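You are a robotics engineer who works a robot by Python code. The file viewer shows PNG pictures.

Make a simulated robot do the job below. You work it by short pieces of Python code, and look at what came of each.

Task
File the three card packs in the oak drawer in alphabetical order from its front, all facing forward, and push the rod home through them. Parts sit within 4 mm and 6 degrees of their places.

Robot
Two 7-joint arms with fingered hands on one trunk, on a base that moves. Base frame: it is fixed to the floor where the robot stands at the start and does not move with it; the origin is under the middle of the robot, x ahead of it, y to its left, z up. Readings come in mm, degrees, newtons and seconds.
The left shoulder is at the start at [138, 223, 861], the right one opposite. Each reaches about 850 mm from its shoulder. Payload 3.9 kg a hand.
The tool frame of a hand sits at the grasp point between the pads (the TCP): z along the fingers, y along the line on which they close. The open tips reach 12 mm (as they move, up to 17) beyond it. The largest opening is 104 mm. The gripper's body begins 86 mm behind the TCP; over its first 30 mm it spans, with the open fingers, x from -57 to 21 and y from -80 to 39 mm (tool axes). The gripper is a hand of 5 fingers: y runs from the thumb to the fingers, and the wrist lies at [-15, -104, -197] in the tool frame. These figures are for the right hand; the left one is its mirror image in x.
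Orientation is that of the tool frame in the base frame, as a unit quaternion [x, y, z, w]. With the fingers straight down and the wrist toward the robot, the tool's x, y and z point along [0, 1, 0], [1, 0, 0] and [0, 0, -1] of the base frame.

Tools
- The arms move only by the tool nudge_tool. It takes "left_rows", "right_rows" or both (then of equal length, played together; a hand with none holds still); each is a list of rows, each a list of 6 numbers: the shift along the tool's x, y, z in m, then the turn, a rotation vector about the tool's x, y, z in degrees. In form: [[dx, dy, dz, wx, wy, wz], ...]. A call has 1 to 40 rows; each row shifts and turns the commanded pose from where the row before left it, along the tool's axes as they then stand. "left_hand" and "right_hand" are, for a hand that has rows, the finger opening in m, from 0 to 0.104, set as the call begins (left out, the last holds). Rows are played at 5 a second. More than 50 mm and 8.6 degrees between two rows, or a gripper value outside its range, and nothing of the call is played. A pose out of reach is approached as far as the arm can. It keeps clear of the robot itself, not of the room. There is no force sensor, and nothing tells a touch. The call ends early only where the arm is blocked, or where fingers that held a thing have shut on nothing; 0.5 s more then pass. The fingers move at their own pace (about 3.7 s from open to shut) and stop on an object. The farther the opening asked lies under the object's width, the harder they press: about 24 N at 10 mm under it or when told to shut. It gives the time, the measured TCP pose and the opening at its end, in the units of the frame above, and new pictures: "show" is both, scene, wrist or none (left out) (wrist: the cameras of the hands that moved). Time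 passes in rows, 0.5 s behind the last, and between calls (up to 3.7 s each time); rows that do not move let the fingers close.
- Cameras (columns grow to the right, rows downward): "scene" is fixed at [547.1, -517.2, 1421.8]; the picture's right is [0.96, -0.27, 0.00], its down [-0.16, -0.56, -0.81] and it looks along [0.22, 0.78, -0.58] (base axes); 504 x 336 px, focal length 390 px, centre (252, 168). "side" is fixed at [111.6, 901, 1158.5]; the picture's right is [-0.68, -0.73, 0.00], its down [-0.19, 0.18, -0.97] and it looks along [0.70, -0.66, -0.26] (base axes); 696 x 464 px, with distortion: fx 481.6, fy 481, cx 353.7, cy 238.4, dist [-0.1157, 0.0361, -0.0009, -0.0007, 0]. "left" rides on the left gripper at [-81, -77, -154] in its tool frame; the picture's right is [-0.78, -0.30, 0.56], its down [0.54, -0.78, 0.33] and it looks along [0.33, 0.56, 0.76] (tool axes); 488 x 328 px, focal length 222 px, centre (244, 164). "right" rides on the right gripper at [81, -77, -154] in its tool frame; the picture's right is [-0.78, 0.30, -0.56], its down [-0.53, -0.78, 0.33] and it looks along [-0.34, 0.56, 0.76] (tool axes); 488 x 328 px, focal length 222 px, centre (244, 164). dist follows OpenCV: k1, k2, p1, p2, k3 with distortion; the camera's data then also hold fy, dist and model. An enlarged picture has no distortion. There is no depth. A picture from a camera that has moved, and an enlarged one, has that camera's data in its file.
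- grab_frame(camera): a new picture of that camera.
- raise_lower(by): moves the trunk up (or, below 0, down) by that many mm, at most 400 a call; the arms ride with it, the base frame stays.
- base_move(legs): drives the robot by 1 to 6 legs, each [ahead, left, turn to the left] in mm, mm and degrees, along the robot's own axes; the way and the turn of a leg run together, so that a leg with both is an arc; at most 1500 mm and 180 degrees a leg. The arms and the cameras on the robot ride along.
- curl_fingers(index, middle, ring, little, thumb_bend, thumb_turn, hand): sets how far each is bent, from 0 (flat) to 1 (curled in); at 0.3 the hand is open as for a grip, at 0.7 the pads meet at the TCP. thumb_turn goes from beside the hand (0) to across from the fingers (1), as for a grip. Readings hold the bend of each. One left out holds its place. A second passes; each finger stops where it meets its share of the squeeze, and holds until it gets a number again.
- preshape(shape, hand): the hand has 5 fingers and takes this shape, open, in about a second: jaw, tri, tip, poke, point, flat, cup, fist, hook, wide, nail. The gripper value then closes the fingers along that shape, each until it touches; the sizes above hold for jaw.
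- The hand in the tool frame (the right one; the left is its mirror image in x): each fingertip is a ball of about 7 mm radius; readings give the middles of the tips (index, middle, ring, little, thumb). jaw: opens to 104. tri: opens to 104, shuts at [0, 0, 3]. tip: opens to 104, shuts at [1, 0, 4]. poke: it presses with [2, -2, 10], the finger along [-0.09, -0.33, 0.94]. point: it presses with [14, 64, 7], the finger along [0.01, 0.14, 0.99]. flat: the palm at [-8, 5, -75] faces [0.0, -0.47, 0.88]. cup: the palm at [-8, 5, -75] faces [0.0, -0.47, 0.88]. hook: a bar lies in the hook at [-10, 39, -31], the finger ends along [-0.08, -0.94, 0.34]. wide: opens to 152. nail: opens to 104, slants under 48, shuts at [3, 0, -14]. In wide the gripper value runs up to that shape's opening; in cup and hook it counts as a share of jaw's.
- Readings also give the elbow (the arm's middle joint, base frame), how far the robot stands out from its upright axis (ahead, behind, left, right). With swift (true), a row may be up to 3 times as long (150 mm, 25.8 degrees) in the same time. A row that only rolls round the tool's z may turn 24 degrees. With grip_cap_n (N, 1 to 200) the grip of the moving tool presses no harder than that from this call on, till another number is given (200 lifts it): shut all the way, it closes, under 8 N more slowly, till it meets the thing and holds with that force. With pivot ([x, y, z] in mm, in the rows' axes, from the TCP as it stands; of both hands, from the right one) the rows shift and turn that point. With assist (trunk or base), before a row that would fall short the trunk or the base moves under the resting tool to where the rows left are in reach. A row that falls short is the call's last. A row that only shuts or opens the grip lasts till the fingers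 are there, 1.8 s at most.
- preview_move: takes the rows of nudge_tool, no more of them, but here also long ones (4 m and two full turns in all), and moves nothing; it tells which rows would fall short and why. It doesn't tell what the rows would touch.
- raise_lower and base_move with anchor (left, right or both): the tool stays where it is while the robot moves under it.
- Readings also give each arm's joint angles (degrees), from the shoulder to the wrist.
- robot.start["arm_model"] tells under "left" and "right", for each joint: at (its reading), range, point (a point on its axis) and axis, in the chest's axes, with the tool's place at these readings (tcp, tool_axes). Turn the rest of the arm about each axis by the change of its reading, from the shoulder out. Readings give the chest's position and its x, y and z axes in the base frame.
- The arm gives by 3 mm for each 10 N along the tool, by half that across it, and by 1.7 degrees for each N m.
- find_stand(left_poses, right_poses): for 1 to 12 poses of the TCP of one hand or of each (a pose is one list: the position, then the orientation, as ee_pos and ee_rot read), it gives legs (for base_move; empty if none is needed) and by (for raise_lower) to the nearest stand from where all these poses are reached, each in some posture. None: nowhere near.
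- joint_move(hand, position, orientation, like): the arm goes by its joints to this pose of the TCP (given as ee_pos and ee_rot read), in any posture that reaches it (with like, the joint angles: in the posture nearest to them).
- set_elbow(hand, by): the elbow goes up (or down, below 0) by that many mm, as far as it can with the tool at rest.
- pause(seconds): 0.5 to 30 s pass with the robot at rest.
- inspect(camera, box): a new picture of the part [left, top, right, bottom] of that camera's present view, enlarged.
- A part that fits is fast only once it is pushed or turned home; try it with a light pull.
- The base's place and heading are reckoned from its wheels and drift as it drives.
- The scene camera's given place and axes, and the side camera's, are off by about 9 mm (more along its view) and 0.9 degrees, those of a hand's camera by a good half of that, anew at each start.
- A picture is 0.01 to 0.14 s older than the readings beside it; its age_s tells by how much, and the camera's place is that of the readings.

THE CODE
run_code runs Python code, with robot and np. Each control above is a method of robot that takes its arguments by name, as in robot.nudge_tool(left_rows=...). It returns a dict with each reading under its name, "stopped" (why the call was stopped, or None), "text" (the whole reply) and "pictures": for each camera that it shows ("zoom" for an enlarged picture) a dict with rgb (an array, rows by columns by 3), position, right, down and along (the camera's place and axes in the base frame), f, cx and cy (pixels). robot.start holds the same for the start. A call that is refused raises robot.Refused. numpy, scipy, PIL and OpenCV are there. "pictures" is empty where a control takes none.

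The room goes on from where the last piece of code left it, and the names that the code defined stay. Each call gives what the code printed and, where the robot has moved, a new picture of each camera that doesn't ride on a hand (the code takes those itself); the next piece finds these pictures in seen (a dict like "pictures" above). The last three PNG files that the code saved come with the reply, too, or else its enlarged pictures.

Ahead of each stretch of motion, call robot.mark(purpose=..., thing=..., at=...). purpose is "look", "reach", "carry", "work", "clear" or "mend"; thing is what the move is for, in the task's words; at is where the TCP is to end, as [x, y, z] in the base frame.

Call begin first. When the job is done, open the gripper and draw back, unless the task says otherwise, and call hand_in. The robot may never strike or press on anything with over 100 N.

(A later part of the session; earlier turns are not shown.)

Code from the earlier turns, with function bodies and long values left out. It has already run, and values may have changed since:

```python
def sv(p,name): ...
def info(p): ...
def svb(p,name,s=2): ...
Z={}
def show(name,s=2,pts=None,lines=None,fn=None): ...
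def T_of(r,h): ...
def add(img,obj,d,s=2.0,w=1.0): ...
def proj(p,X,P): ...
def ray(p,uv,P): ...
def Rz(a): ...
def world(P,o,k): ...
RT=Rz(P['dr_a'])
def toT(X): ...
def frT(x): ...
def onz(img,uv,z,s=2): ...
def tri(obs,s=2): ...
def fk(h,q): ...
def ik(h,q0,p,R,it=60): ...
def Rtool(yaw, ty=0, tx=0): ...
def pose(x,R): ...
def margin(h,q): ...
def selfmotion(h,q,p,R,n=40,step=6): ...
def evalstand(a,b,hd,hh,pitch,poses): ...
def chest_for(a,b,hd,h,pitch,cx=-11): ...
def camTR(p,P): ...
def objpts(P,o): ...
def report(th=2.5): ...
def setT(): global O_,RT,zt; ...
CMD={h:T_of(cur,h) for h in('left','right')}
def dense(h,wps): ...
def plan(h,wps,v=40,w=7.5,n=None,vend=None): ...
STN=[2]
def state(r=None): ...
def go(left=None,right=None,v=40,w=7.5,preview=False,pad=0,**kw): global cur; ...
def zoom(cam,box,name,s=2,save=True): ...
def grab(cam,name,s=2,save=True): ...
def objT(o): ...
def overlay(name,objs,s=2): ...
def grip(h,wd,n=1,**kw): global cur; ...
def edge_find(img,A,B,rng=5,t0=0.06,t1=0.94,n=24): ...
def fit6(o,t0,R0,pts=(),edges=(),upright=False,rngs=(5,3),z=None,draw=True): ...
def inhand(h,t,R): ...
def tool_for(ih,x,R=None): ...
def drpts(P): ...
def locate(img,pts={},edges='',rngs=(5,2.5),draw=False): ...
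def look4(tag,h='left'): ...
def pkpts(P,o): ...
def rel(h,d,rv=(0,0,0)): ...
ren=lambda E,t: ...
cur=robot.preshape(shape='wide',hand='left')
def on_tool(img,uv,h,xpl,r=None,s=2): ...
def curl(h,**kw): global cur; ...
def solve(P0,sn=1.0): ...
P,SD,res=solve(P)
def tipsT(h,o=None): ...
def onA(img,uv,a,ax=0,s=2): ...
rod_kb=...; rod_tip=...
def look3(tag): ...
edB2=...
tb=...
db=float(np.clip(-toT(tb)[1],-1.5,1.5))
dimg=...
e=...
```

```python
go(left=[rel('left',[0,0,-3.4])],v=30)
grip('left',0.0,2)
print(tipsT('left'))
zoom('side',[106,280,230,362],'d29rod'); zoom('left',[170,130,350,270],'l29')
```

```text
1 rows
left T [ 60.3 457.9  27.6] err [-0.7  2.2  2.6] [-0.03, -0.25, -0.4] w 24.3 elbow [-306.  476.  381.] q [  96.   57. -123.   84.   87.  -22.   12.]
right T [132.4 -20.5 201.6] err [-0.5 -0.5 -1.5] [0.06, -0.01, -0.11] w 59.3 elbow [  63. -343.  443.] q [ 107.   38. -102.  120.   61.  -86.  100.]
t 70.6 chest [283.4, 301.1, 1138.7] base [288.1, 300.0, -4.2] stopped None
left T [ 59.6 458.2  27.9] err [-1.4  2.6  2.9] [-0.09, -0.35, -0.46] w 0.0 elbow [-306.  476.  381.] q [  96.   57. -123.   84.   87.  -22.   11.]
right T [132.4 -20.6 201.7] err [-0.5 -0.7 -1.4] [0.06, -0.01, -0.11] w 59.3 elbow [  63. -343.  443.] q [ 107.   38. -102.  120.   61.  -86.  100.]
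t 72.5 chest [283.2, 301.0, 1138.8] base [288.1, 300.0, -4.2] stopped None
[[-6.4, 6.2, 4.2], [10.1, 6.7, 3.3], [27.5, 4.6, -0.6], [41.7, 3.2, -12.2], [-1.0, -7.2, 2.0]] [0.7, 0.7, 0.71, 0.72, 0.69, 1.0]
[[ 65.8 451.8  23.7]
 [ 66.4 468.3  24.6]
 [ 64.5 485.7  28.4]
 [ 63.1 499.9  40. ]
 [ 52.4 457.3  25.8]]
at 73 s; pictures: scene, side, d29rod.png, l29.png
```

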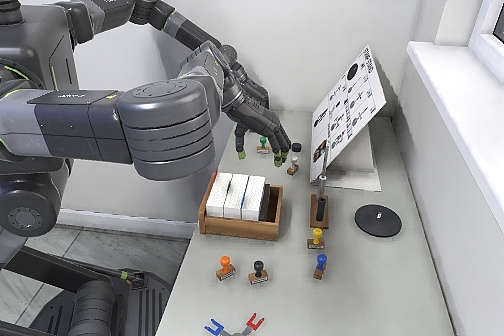

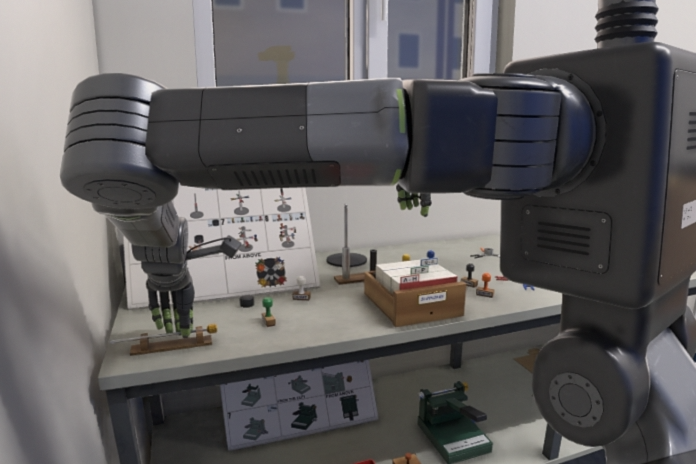

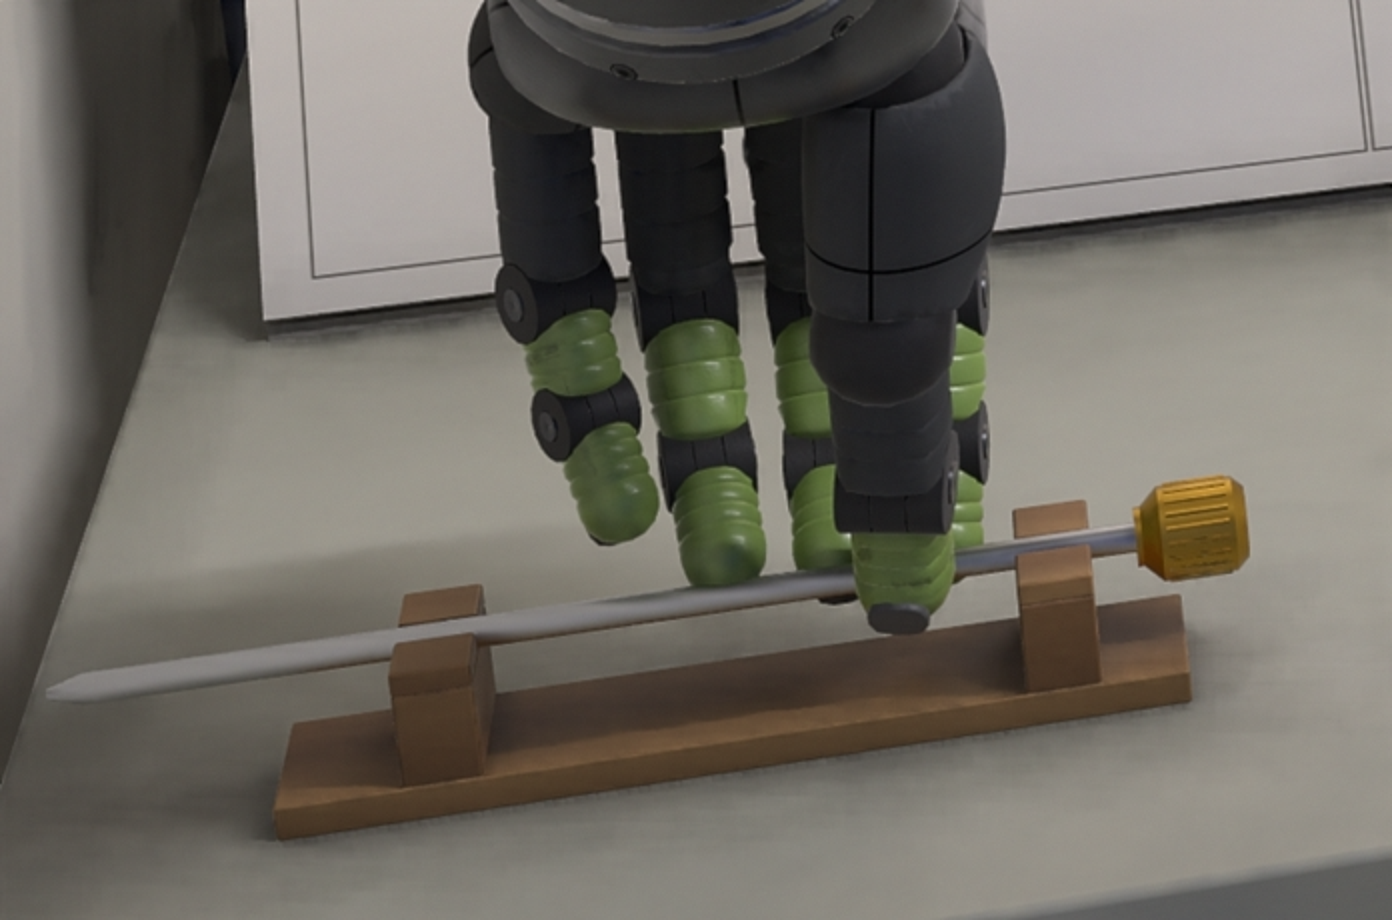

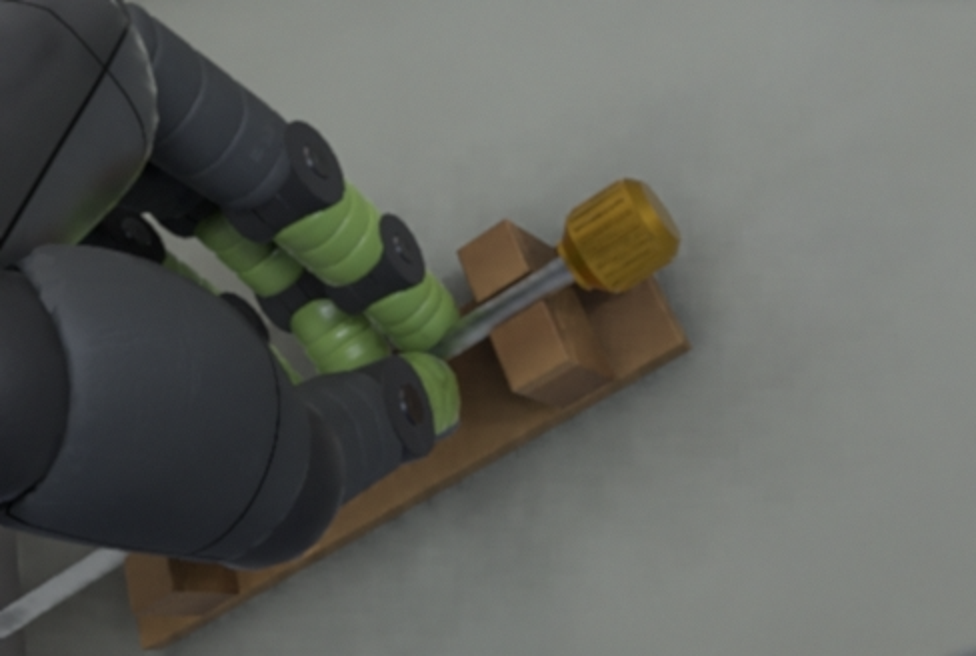

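```python
robot.mark(purpose='carry',thing='rod',at=[float(v) for v in frT([-150,0,23])])
go(left=[rel('left',[0,0,16])],v=8)
print(cur['left_fingertips'])
zoom('side',[106,280,230,362],'d30rod'); zoom('left',[170,130,350,270],'l30')
```

```text
4 rows
left T [ 60.4 457.   42.6] err [-0.7  1.4  1.6] [-0.03, -0.25, -0.4] w 0.0 elbow [-312.  479.  383.] q [  97.   58. -122.   85.   87.  -24.   12.]
right T [132.5 -20.4 201.7] err [-0.4 -0.5 -1.4] [0.06, -0.01, -0.11] w 59.3 elbow [  63. -343.  443.] q [ 107.   38. -102.  120.   61.  -86.  100.]
t 73.8 chest [283.4, 301.1, 1138.7] base [288.1, 300.0, -4.2] stopped None
[[-7.0, 3.0, 3.8], [11.1, 5.2, 2.5], [26.8, 1.5, -1.6], [42.7, 5.0, -13.3], [1.2, 0.8, 0.0]]
at 74 s; pictures: scene, side, d30rod.png, l30.png
```

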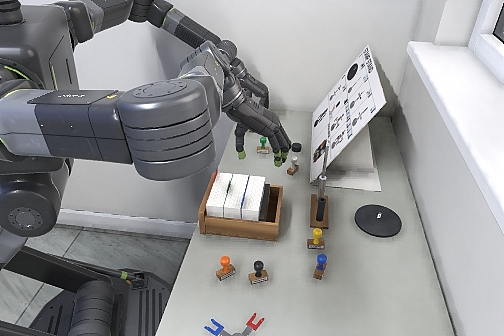

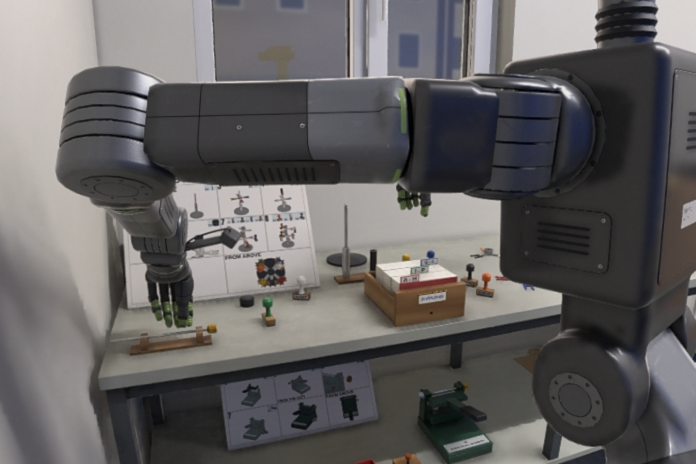

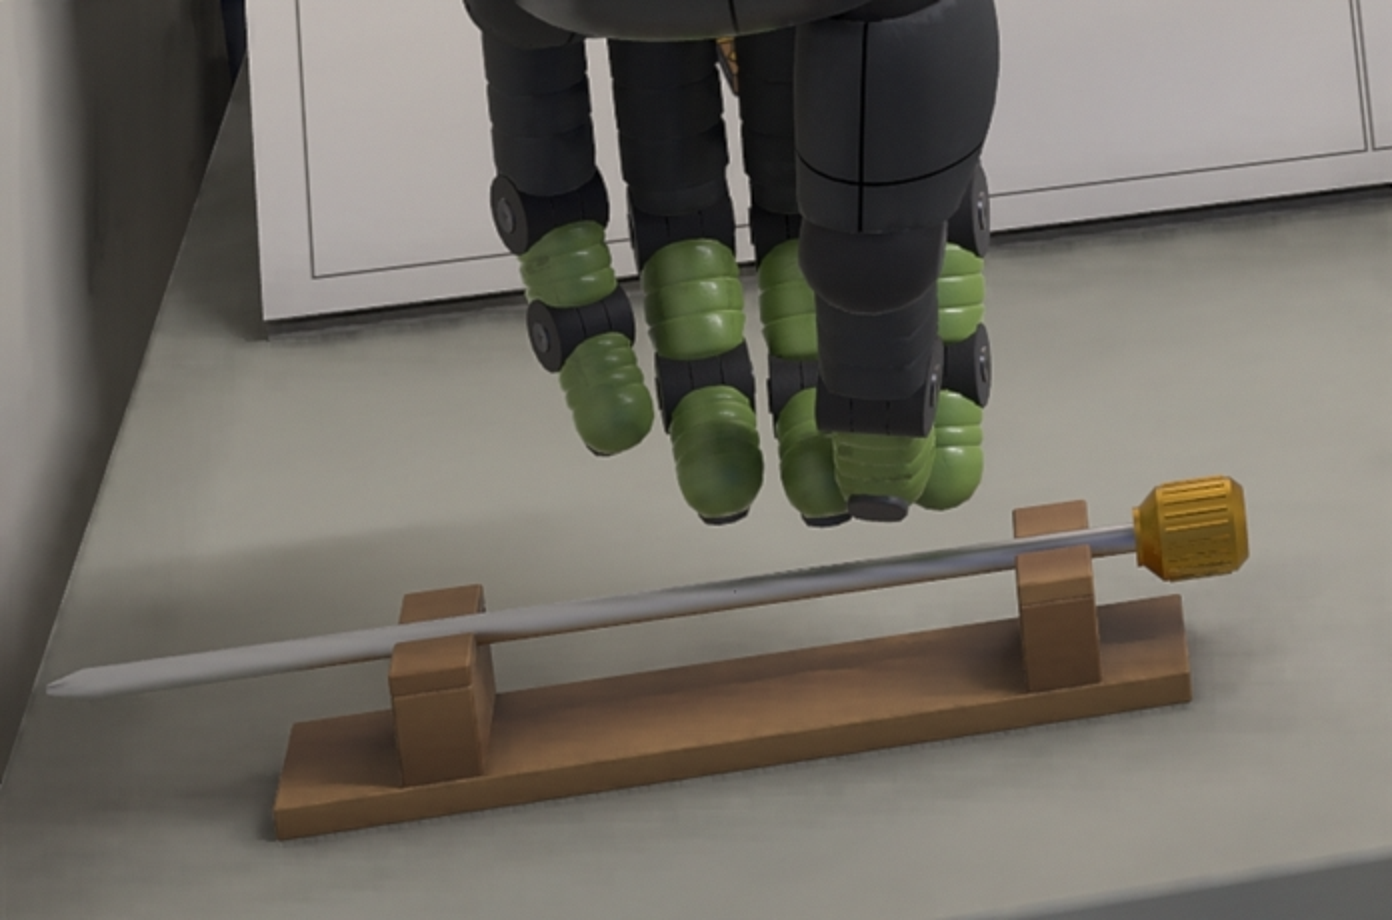

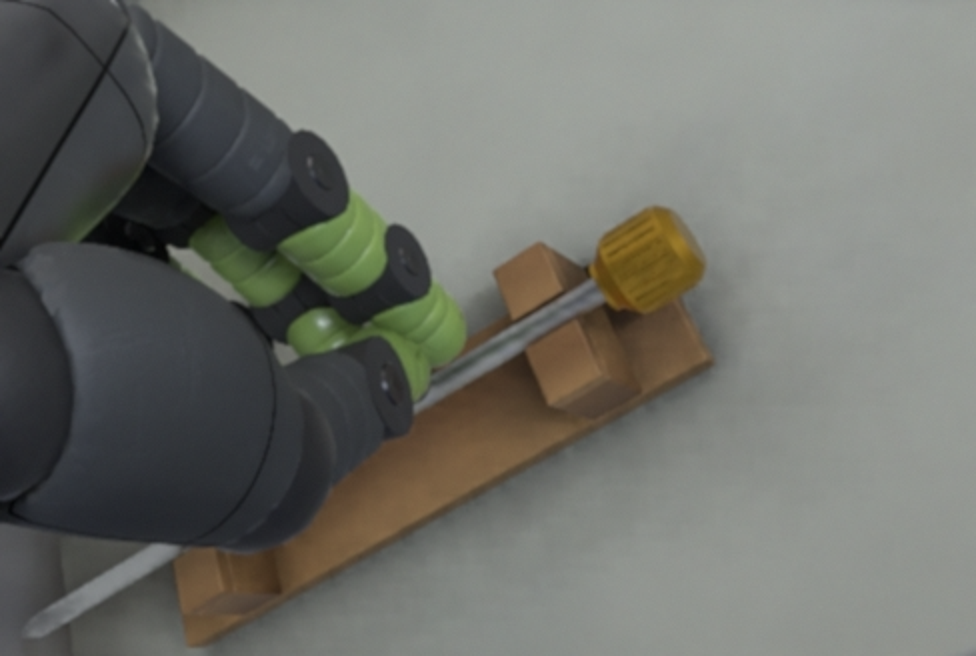

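```python
robot.mark(purpose='mend',thing='rod',at=[float(v) for v in frT([58.3,459,23])])
cur=robot.preshape(shape='tri',hand='left'); STN[0]+=1; print(cur['left_fingertips'])
go(left=[(frT(np.array([58.2,459,22.8])-np.array([-1.0,2.1,2.2])),CMD['left'][1])],v=2.2,left_hand=0.022)
print(cur['left_fingertips']); print(tipsT('left'))
zoom('side',[116,285,232,362],'d31rod'); zoom('left',[170,110,350,260],'l31')
```

```text
[[-8.7, 54.9, 4.2], [8.3, 58.2, 5.9], [25.7, -7.9, -53.0], [36.2, -7.8, -58.6], [0.3, -57.1, 2.6]]
12 rows
left T [ 56.7 459.2  21.4] err [-2.5  2.3  0.8] [-0.03, -0.25, -0.4] w 21.6 elbow [-311.  479.  376.] q [  94.   57. -122.   84.   86.  -22.   12.]
right T [132.4 -20.5 201.7] err [-0.5 -0.5 -1.4] [0.06, -0.01, -0.11] w 59.3 elbow [  63. -343.  443.] q [ 107.   38. -102.  120.   61.  -86.  100.]
t 78.8 chest [283.4, 301.1, 1138.7] base [288.1, 300.0, -4.2] stopped None
[[-9.4, 17.7, 4.2], [8.9, 18.0, 3.4], [25.0, -7.2, -55.1], [36.3, -7.3, -62.0], [-0.6, -18.4, 2.8]]
[[ 74.3 449.7  17.2]
 [ 74.8 468.   18. ]
 [ 49.4 484.3  76.4]
 [ 49.4 495.6  83.3]
 [ 38.3 458.8  18.5]]
at 79 s; pictures: scene, side, d31rod.png, l31.png
```

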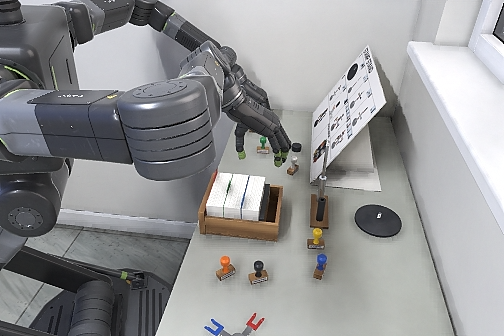

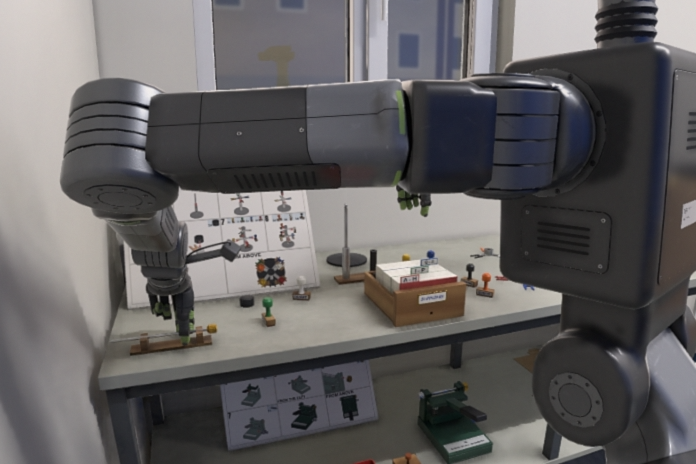

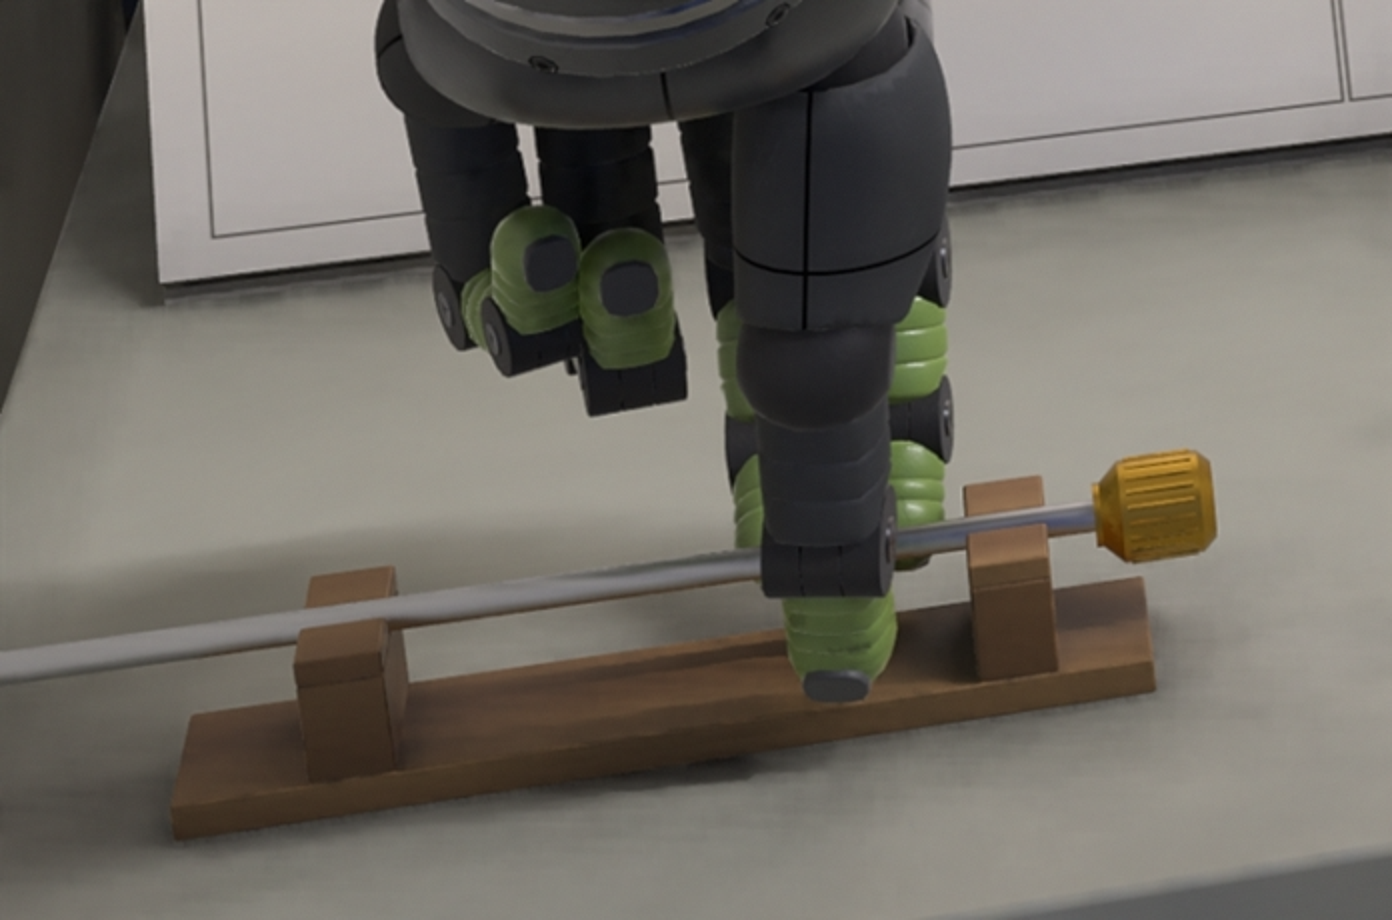

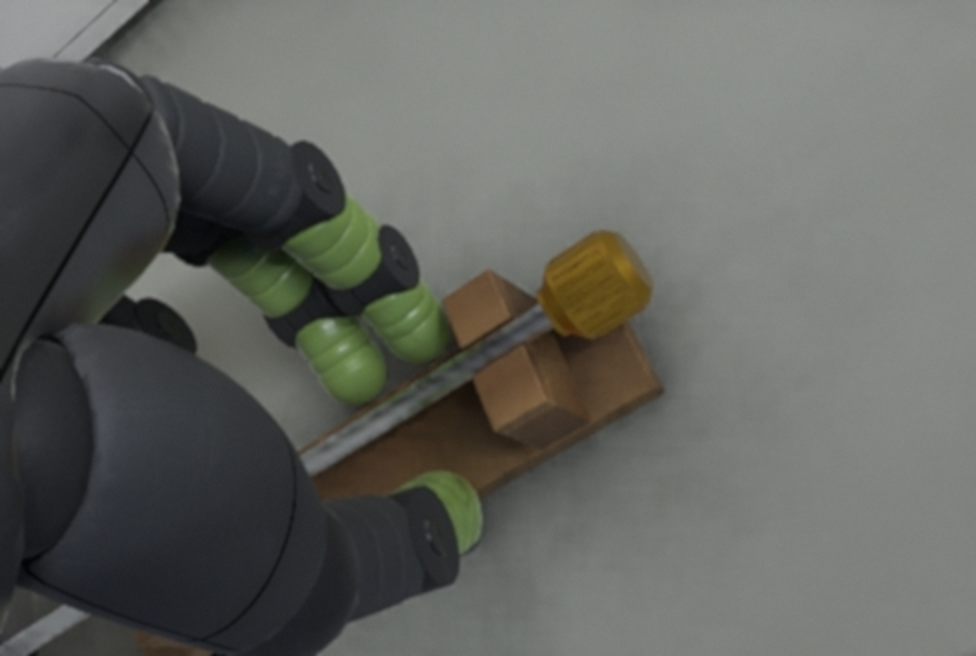

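```python
go(left=[rel('left',[0.5,0.5,1.2])],v=30,left_hand=0.012)
z=toT(cur['left_ee_pos'])[2]; print(z)
if 21.8<z<24.6:
    grip('left',0.0,2,grip_cap_n=14)
    print(tipsT('left'))
zoom('side',[106,280,230,362],'d32rod'); zoom('left',[170,130,350,270],'l32')
```

```text
1 rows
left T [ 58.1 458.7  21.9] err [-1.6  1.3  0.1] [-0.03, -0.25, -0.4] w 15.7 elbow [-309.  478.  374.] q [  94.   57. -122.   84.   86.  -22.   11.]
right T [132.4 -20.5 201.7] err [-0.5 -0.5 -1.4] [0.06, -0.01, -0.11] w 59.3 elbow [  63. -343.  443.] q [ 107.   38. -102.  120.   61.  -86.  100.]
t 79.4 chest [283.4, 301.1, 1138.7] base [288.1, 300.0, -4.2] stopped None
21.854502120469416
left T [ 56.1 460.   22.4] err [-3.6  2.6  0.6] [-0.03, -0.25, -0.4] w 2.2 elbow [-310.  477.  378.] q [  94.   57. -122.   84.   87.  -22.   11.]
right T [132.4 -20.5 201.7] err [-0.5 -0.5 -1.4] [0.06, -0.01, -0.11] w 59.3 elbow [  63. -343.  443.] q [ 107.   38. -102.  120.   61.  -86.  100.]
t 81.2 chest [283.4, 301.2, 1138.7] base [288.1, 300.0, -4.2] stopped None
[[-8.1, 9.8, 3.6], [8.8, 5.0, 2.3], [24.8, -8.1, -55.8], [36.0, -7.8, -62.5], [-0.5, -6.8, 1.9]] [0.68, 0.71, 0.95, 0.96, 0.69, 1.0]
[[ 65.9 451.8  18.8]
 [ 61.2 468.7  20.1]
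 [ 48.  484.9  78.1]
 [ 48.3 496.1  84.8]
 [ 49.3 459.5  20.4]]
at 81 s; pictures: scene, side, d32rod.png, l32.png
```

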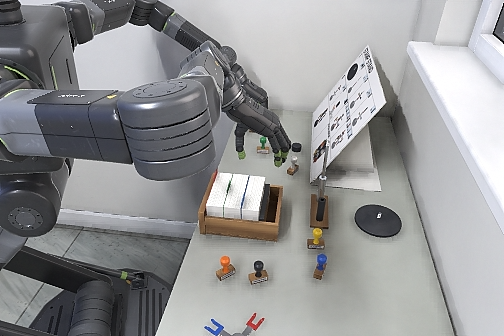

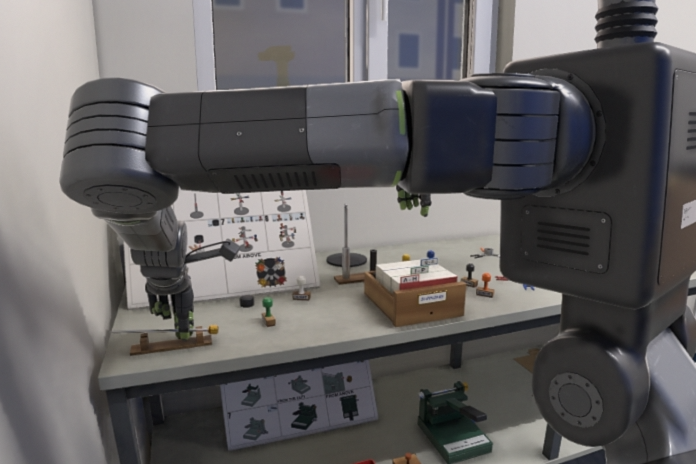

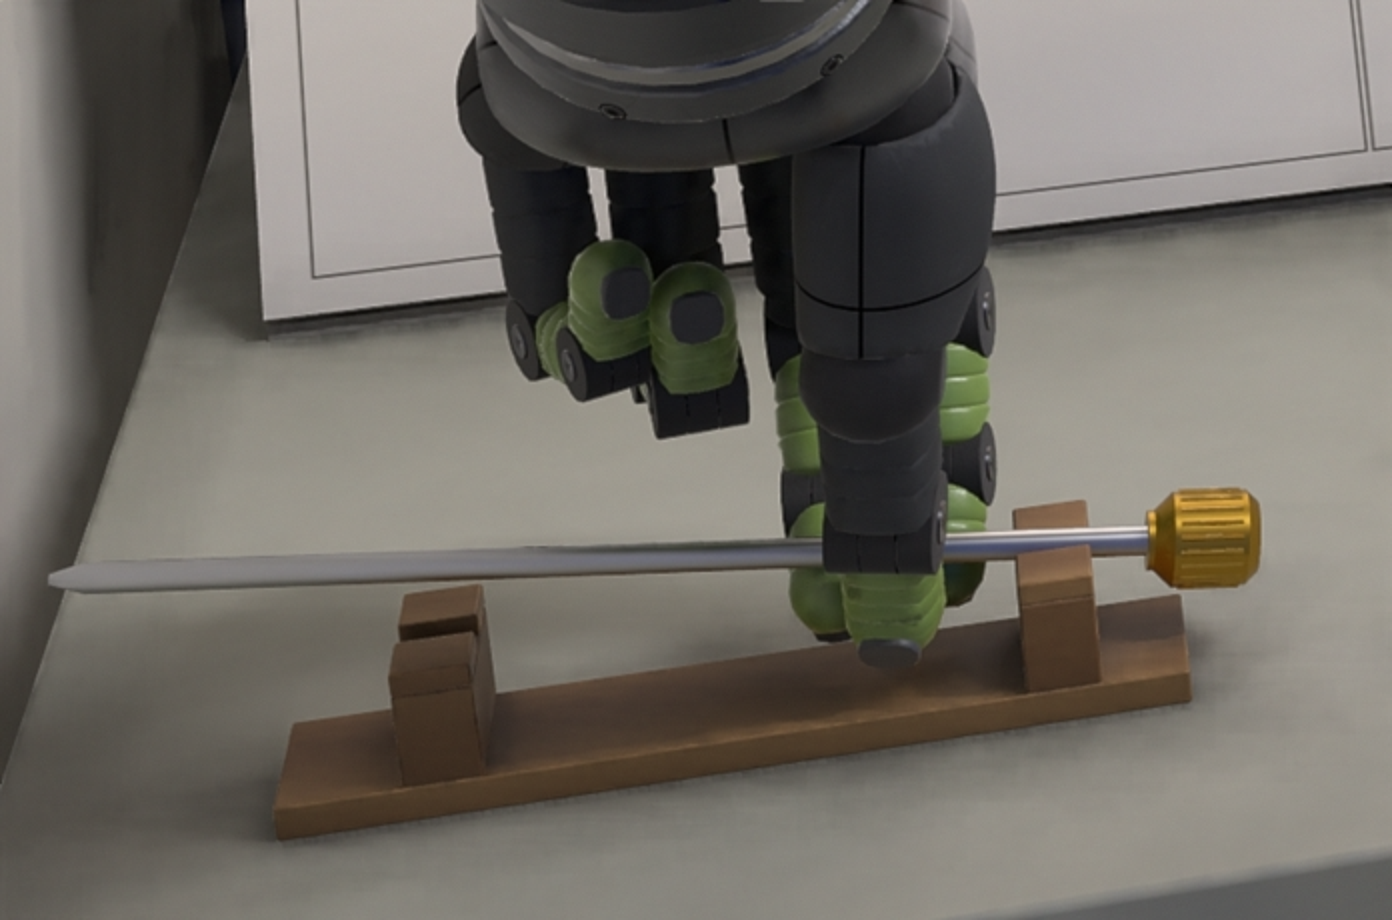

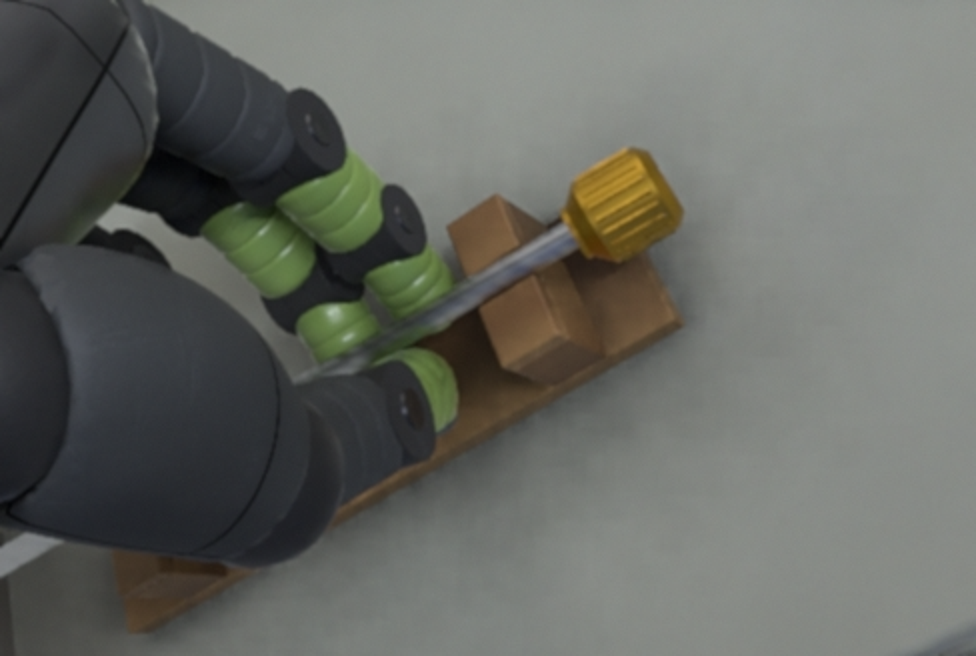

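```python
zoom('left',[215,175,287,223],'l32a'); zoom('left',[150,205,222,253],'l32b'); zoom('side',[160,315,220,355],'d32a')
```

```text
at 81 s; pictures: l32a.png, l32b.png, d32a.png
```

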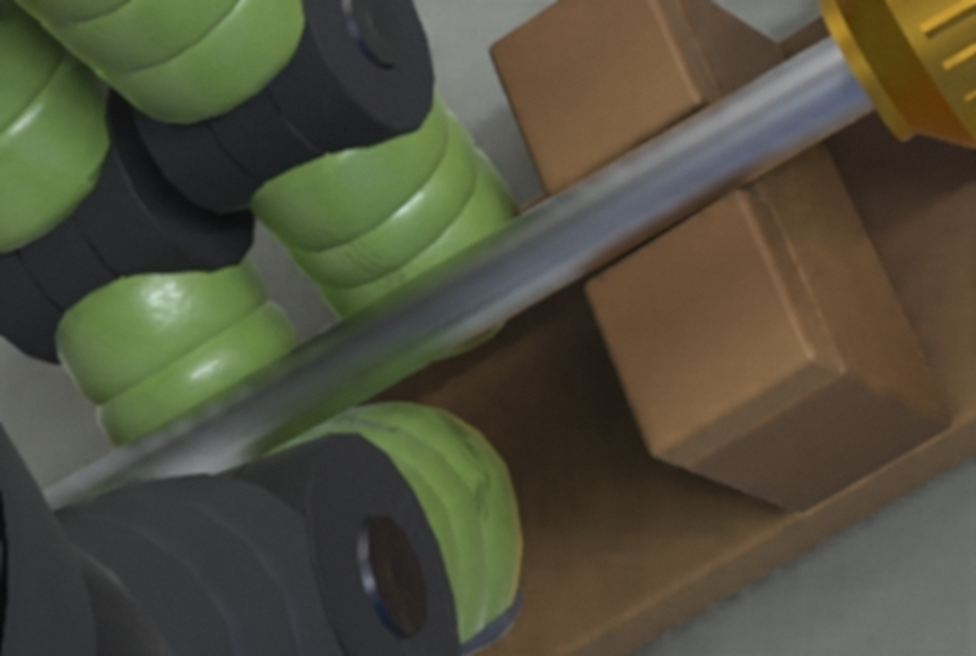

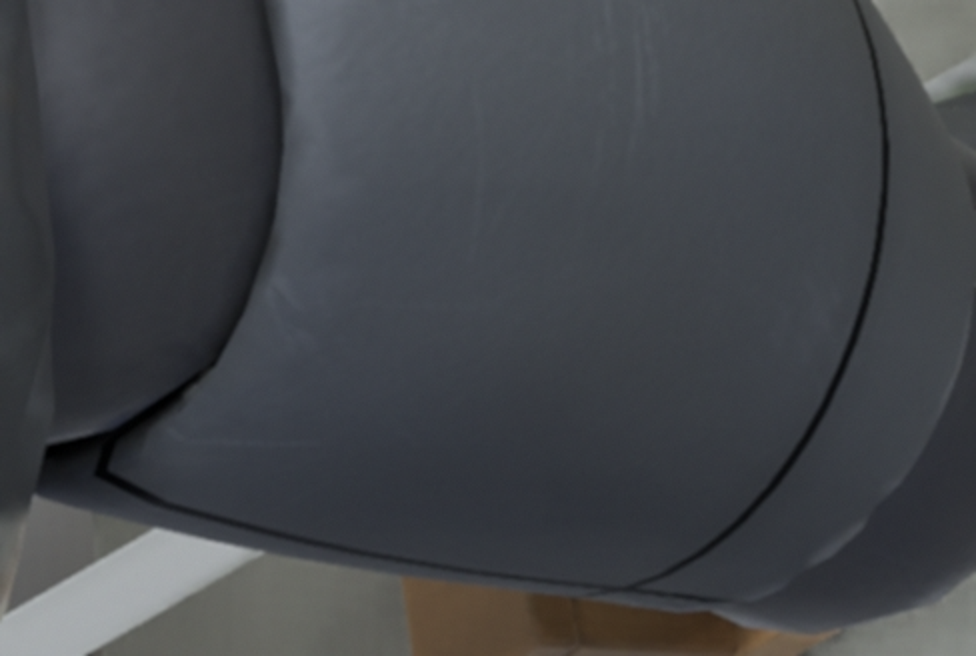

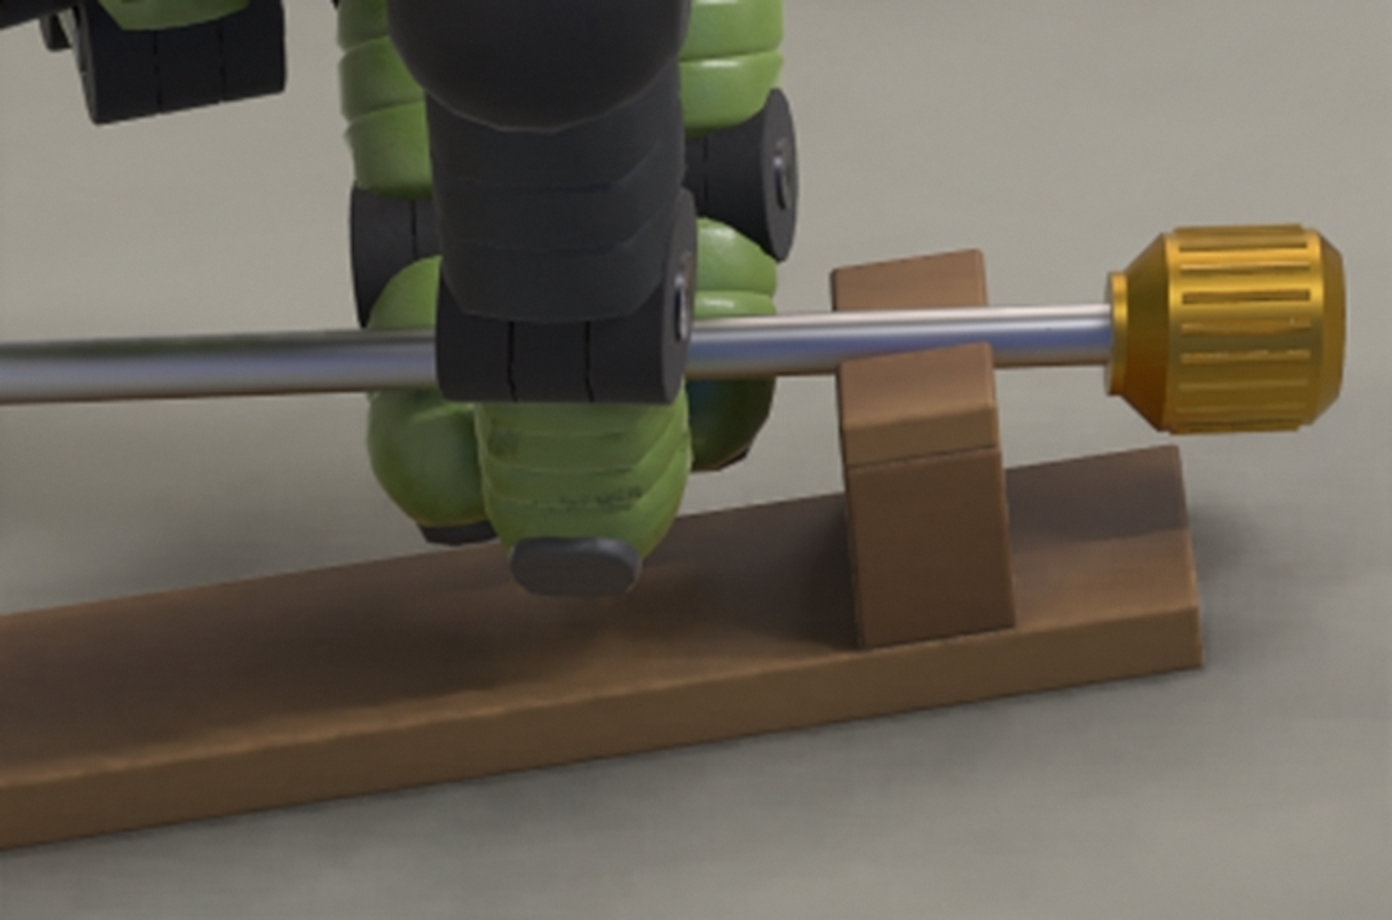

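```python
def plane(img,uvs):
    ds=[ray(Z[i],np.array(uv)/2,P) for i,uv in uvs] if img is None else [ray(Z[img],np.array(uv)/2,P) for uv in uvs]
    n=np.linalg.svd(np.array([d for _,d in ds]))[2][-1]; return ds[0][0],n
def hit(img,uv,pl):
    t,d=ray(Z[img],np.array(uv)/2,P); return toT(t+d*((pl[0]-t)@pl[1])/(d@pl[1]))
pl=plane('l32',[(570,236),(0,562)]); print('now',hit('d32rod',(50,579),pl),hit('d32rod',(1147,540),pl))
pl=plane('l29',[(566,270),(0,625)]); print('in rest',hit('d29rod',(47,692),pl),hit('d29rod',(1136,537),pl))
pl=plane('l30',[(598,291),(25,634)]); print('in rest',hit('d30rod',(47,690),pl),hit('d30rod',(1136,537),pl))
```

```text
now [ 54.7 581.8  44.7] [ 58.5 418.3  23.1]
in rest [ 55.3 584.7  25.4] [ 56.2 420.1  25. ]
in rest [ 58.1 585.2  24.4] [ 57.6 420.1  24.3]
at 81 s; pictures: none, as the robot has not moved
```

```python
go(left=[rel('left',[0.8,0,2.2])],v=1.2,left_hand=0.014)
print(cur['left_fingertips']); print(tipsT('left'))
zoom('side',[106,280,230,362],'d33rod'); zoom('left',[170,130,350,270],'l33'); zoom('side',[160,315,220,355],'d33a')
```

```text
4 rows
left T [ 57.9 460.4  25.8] err [-2.6  3.   1.8] [-0.09, -0.35, -0.4] w 13.4 elbow [-310.  477.  378.] q [  95.   57. -122.   84.   87.  -22.   11.]
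right T [132.4 -20.5 201.7] err [-0.5 -0.5 -1.4] [0.06, -0.01, -0.11] w 59.3 elbow [  63. -343.  443.] q [ 107.   38. -102.  120.   61.  -86.  100.]
t 82.7 chest [283.4, 301.1, 1138.7] base [288.1, 300.0, -4.2] stopped None
[[-8.4, 14.1, 4.3], [9.0, 13.5, 3.8], [25.5, -7.6, -54.7], [36.0, -7.8, -62.5], [0.1, -14.9, 2.7]]
[[ 72.  451.9  21.6]
 [ 71.5 469.3  22. ]
 [ 50.2 486.1  80.4]
 [ 50.  496.6  88.1]
 [ 43.  460.6  23. ]]
at 83 s; pictures: scene, side, d33rod.png, l33.png, d33a.png
```

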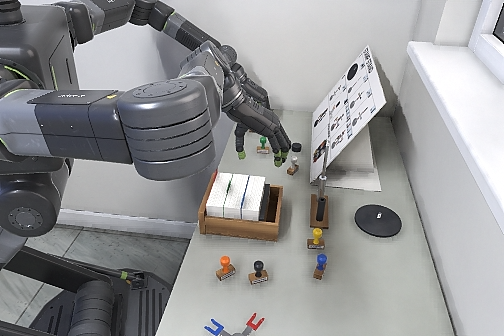

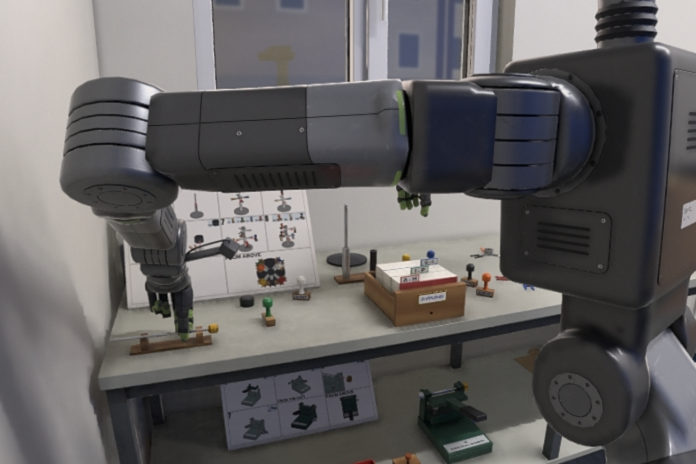

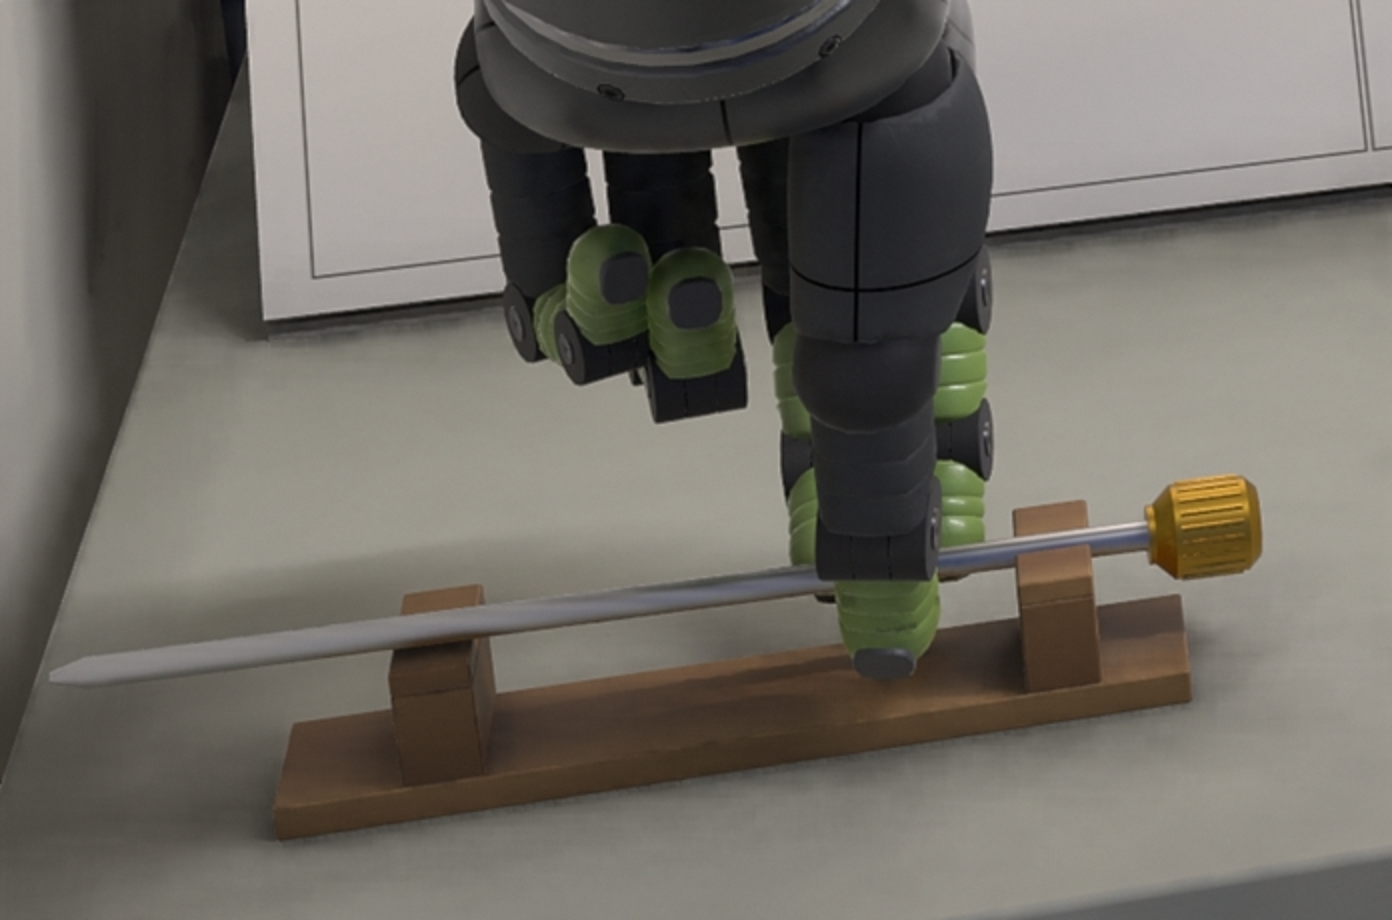

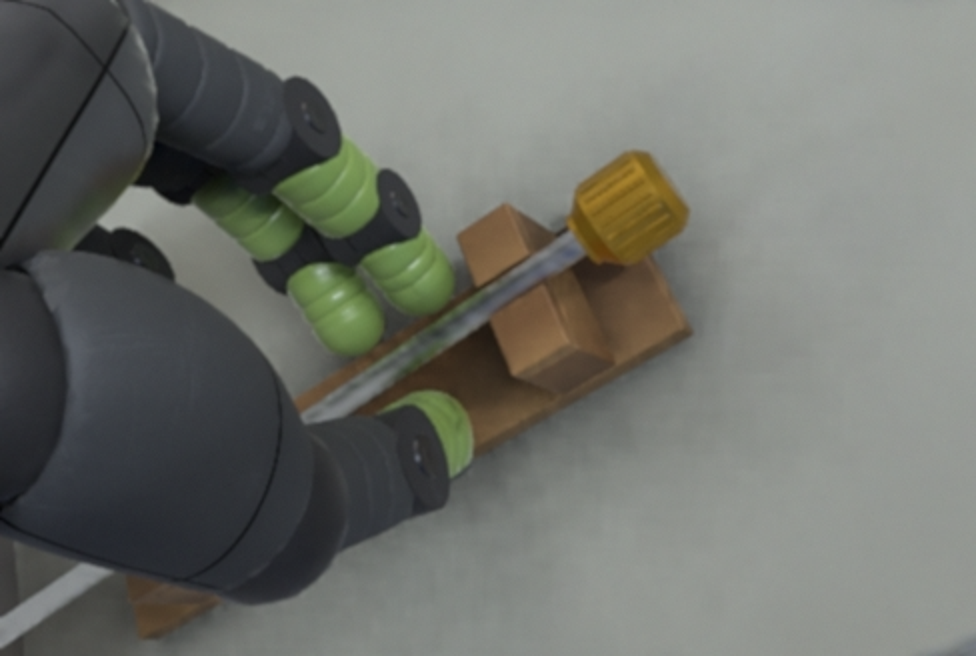

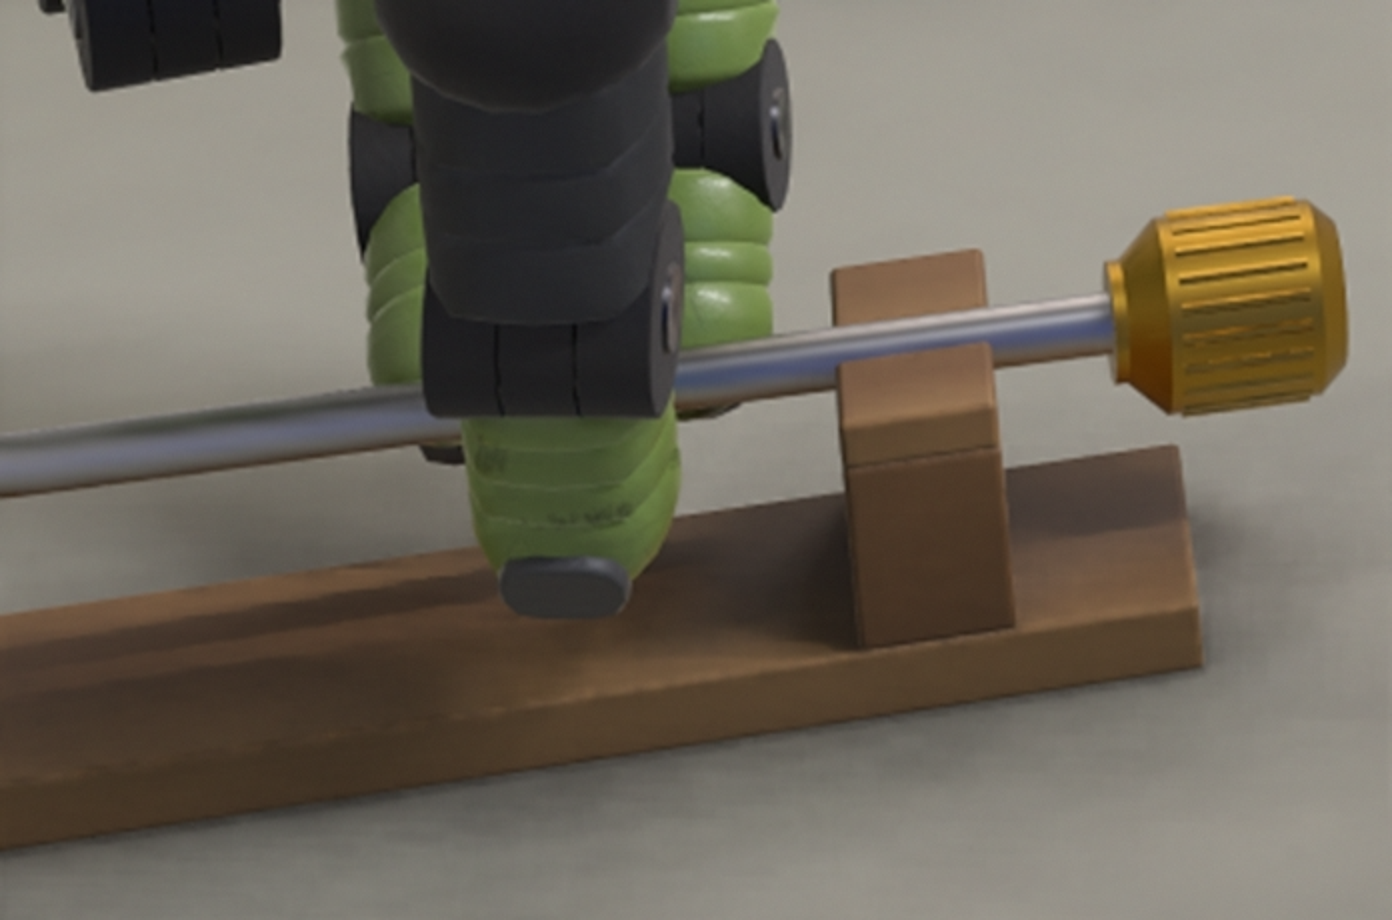

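```python
pl=plane('l33',[(577,241),(0,634)]); print('now',hit('d33rod',(51,677),pl),hit('d33rod',(1148,535),pl))
robot.mark(purpose='reach',thing='rod',at=[float(v) for v in cur['left_ee_pos']])
grip('left',0.0,2,grip_cap_n=7); print(tipsT('left'))
zoom('side',[106,280,230,362],'d34rod'); zoom('left',[170,130,350,270],'l34'); zoom('left',[215,175,287,223],'l34a')
```

```text
now [ 49.1 582.7  30.7] [ 59.4 418.1  23.5]
left T [ 58.3 460.1  25.5] err [-2.2  2.7  1.5] [-0.13, -0.19, -0.14] w 0.0 elbow [-310.  478.  374.] q [  95.   57. -122.   84.   87.  -22.   11.]
right T [132.6 -20.5 201.6] err [-0.3 -0.6 -1.5] [0.06, -0.01, -0.11] w 59.3 elbow [  63. -343.  443.] q [ 107.   38. -102.  120.   61.  -86.  100.]
t 84.3 chest [283.6, 301.1, 1138.7] base [288.1, 300.0, -4.2] stopped None
[[-8.4, 5.3, 5.5], [9.1, 4.0, 2.4], [23.9, -7.8, -61.9], [36.2, -7.4, -66.9], [-0.5, -6.0, 1.8]] [0.69, 0.71, 0.99, 1.0, 0.71, 1.0]
[[ 63.6 451.7  20. ]
 [ 62.3 469.2  23. ]
 [ 50.3 484.2  87.3]
 [ 50.7 496.5  92.3]
 [ 52.3 459.6  23.6]]
at 84 s; pictures: scene, side, d34rod.png, l34.png, l34a.png
```

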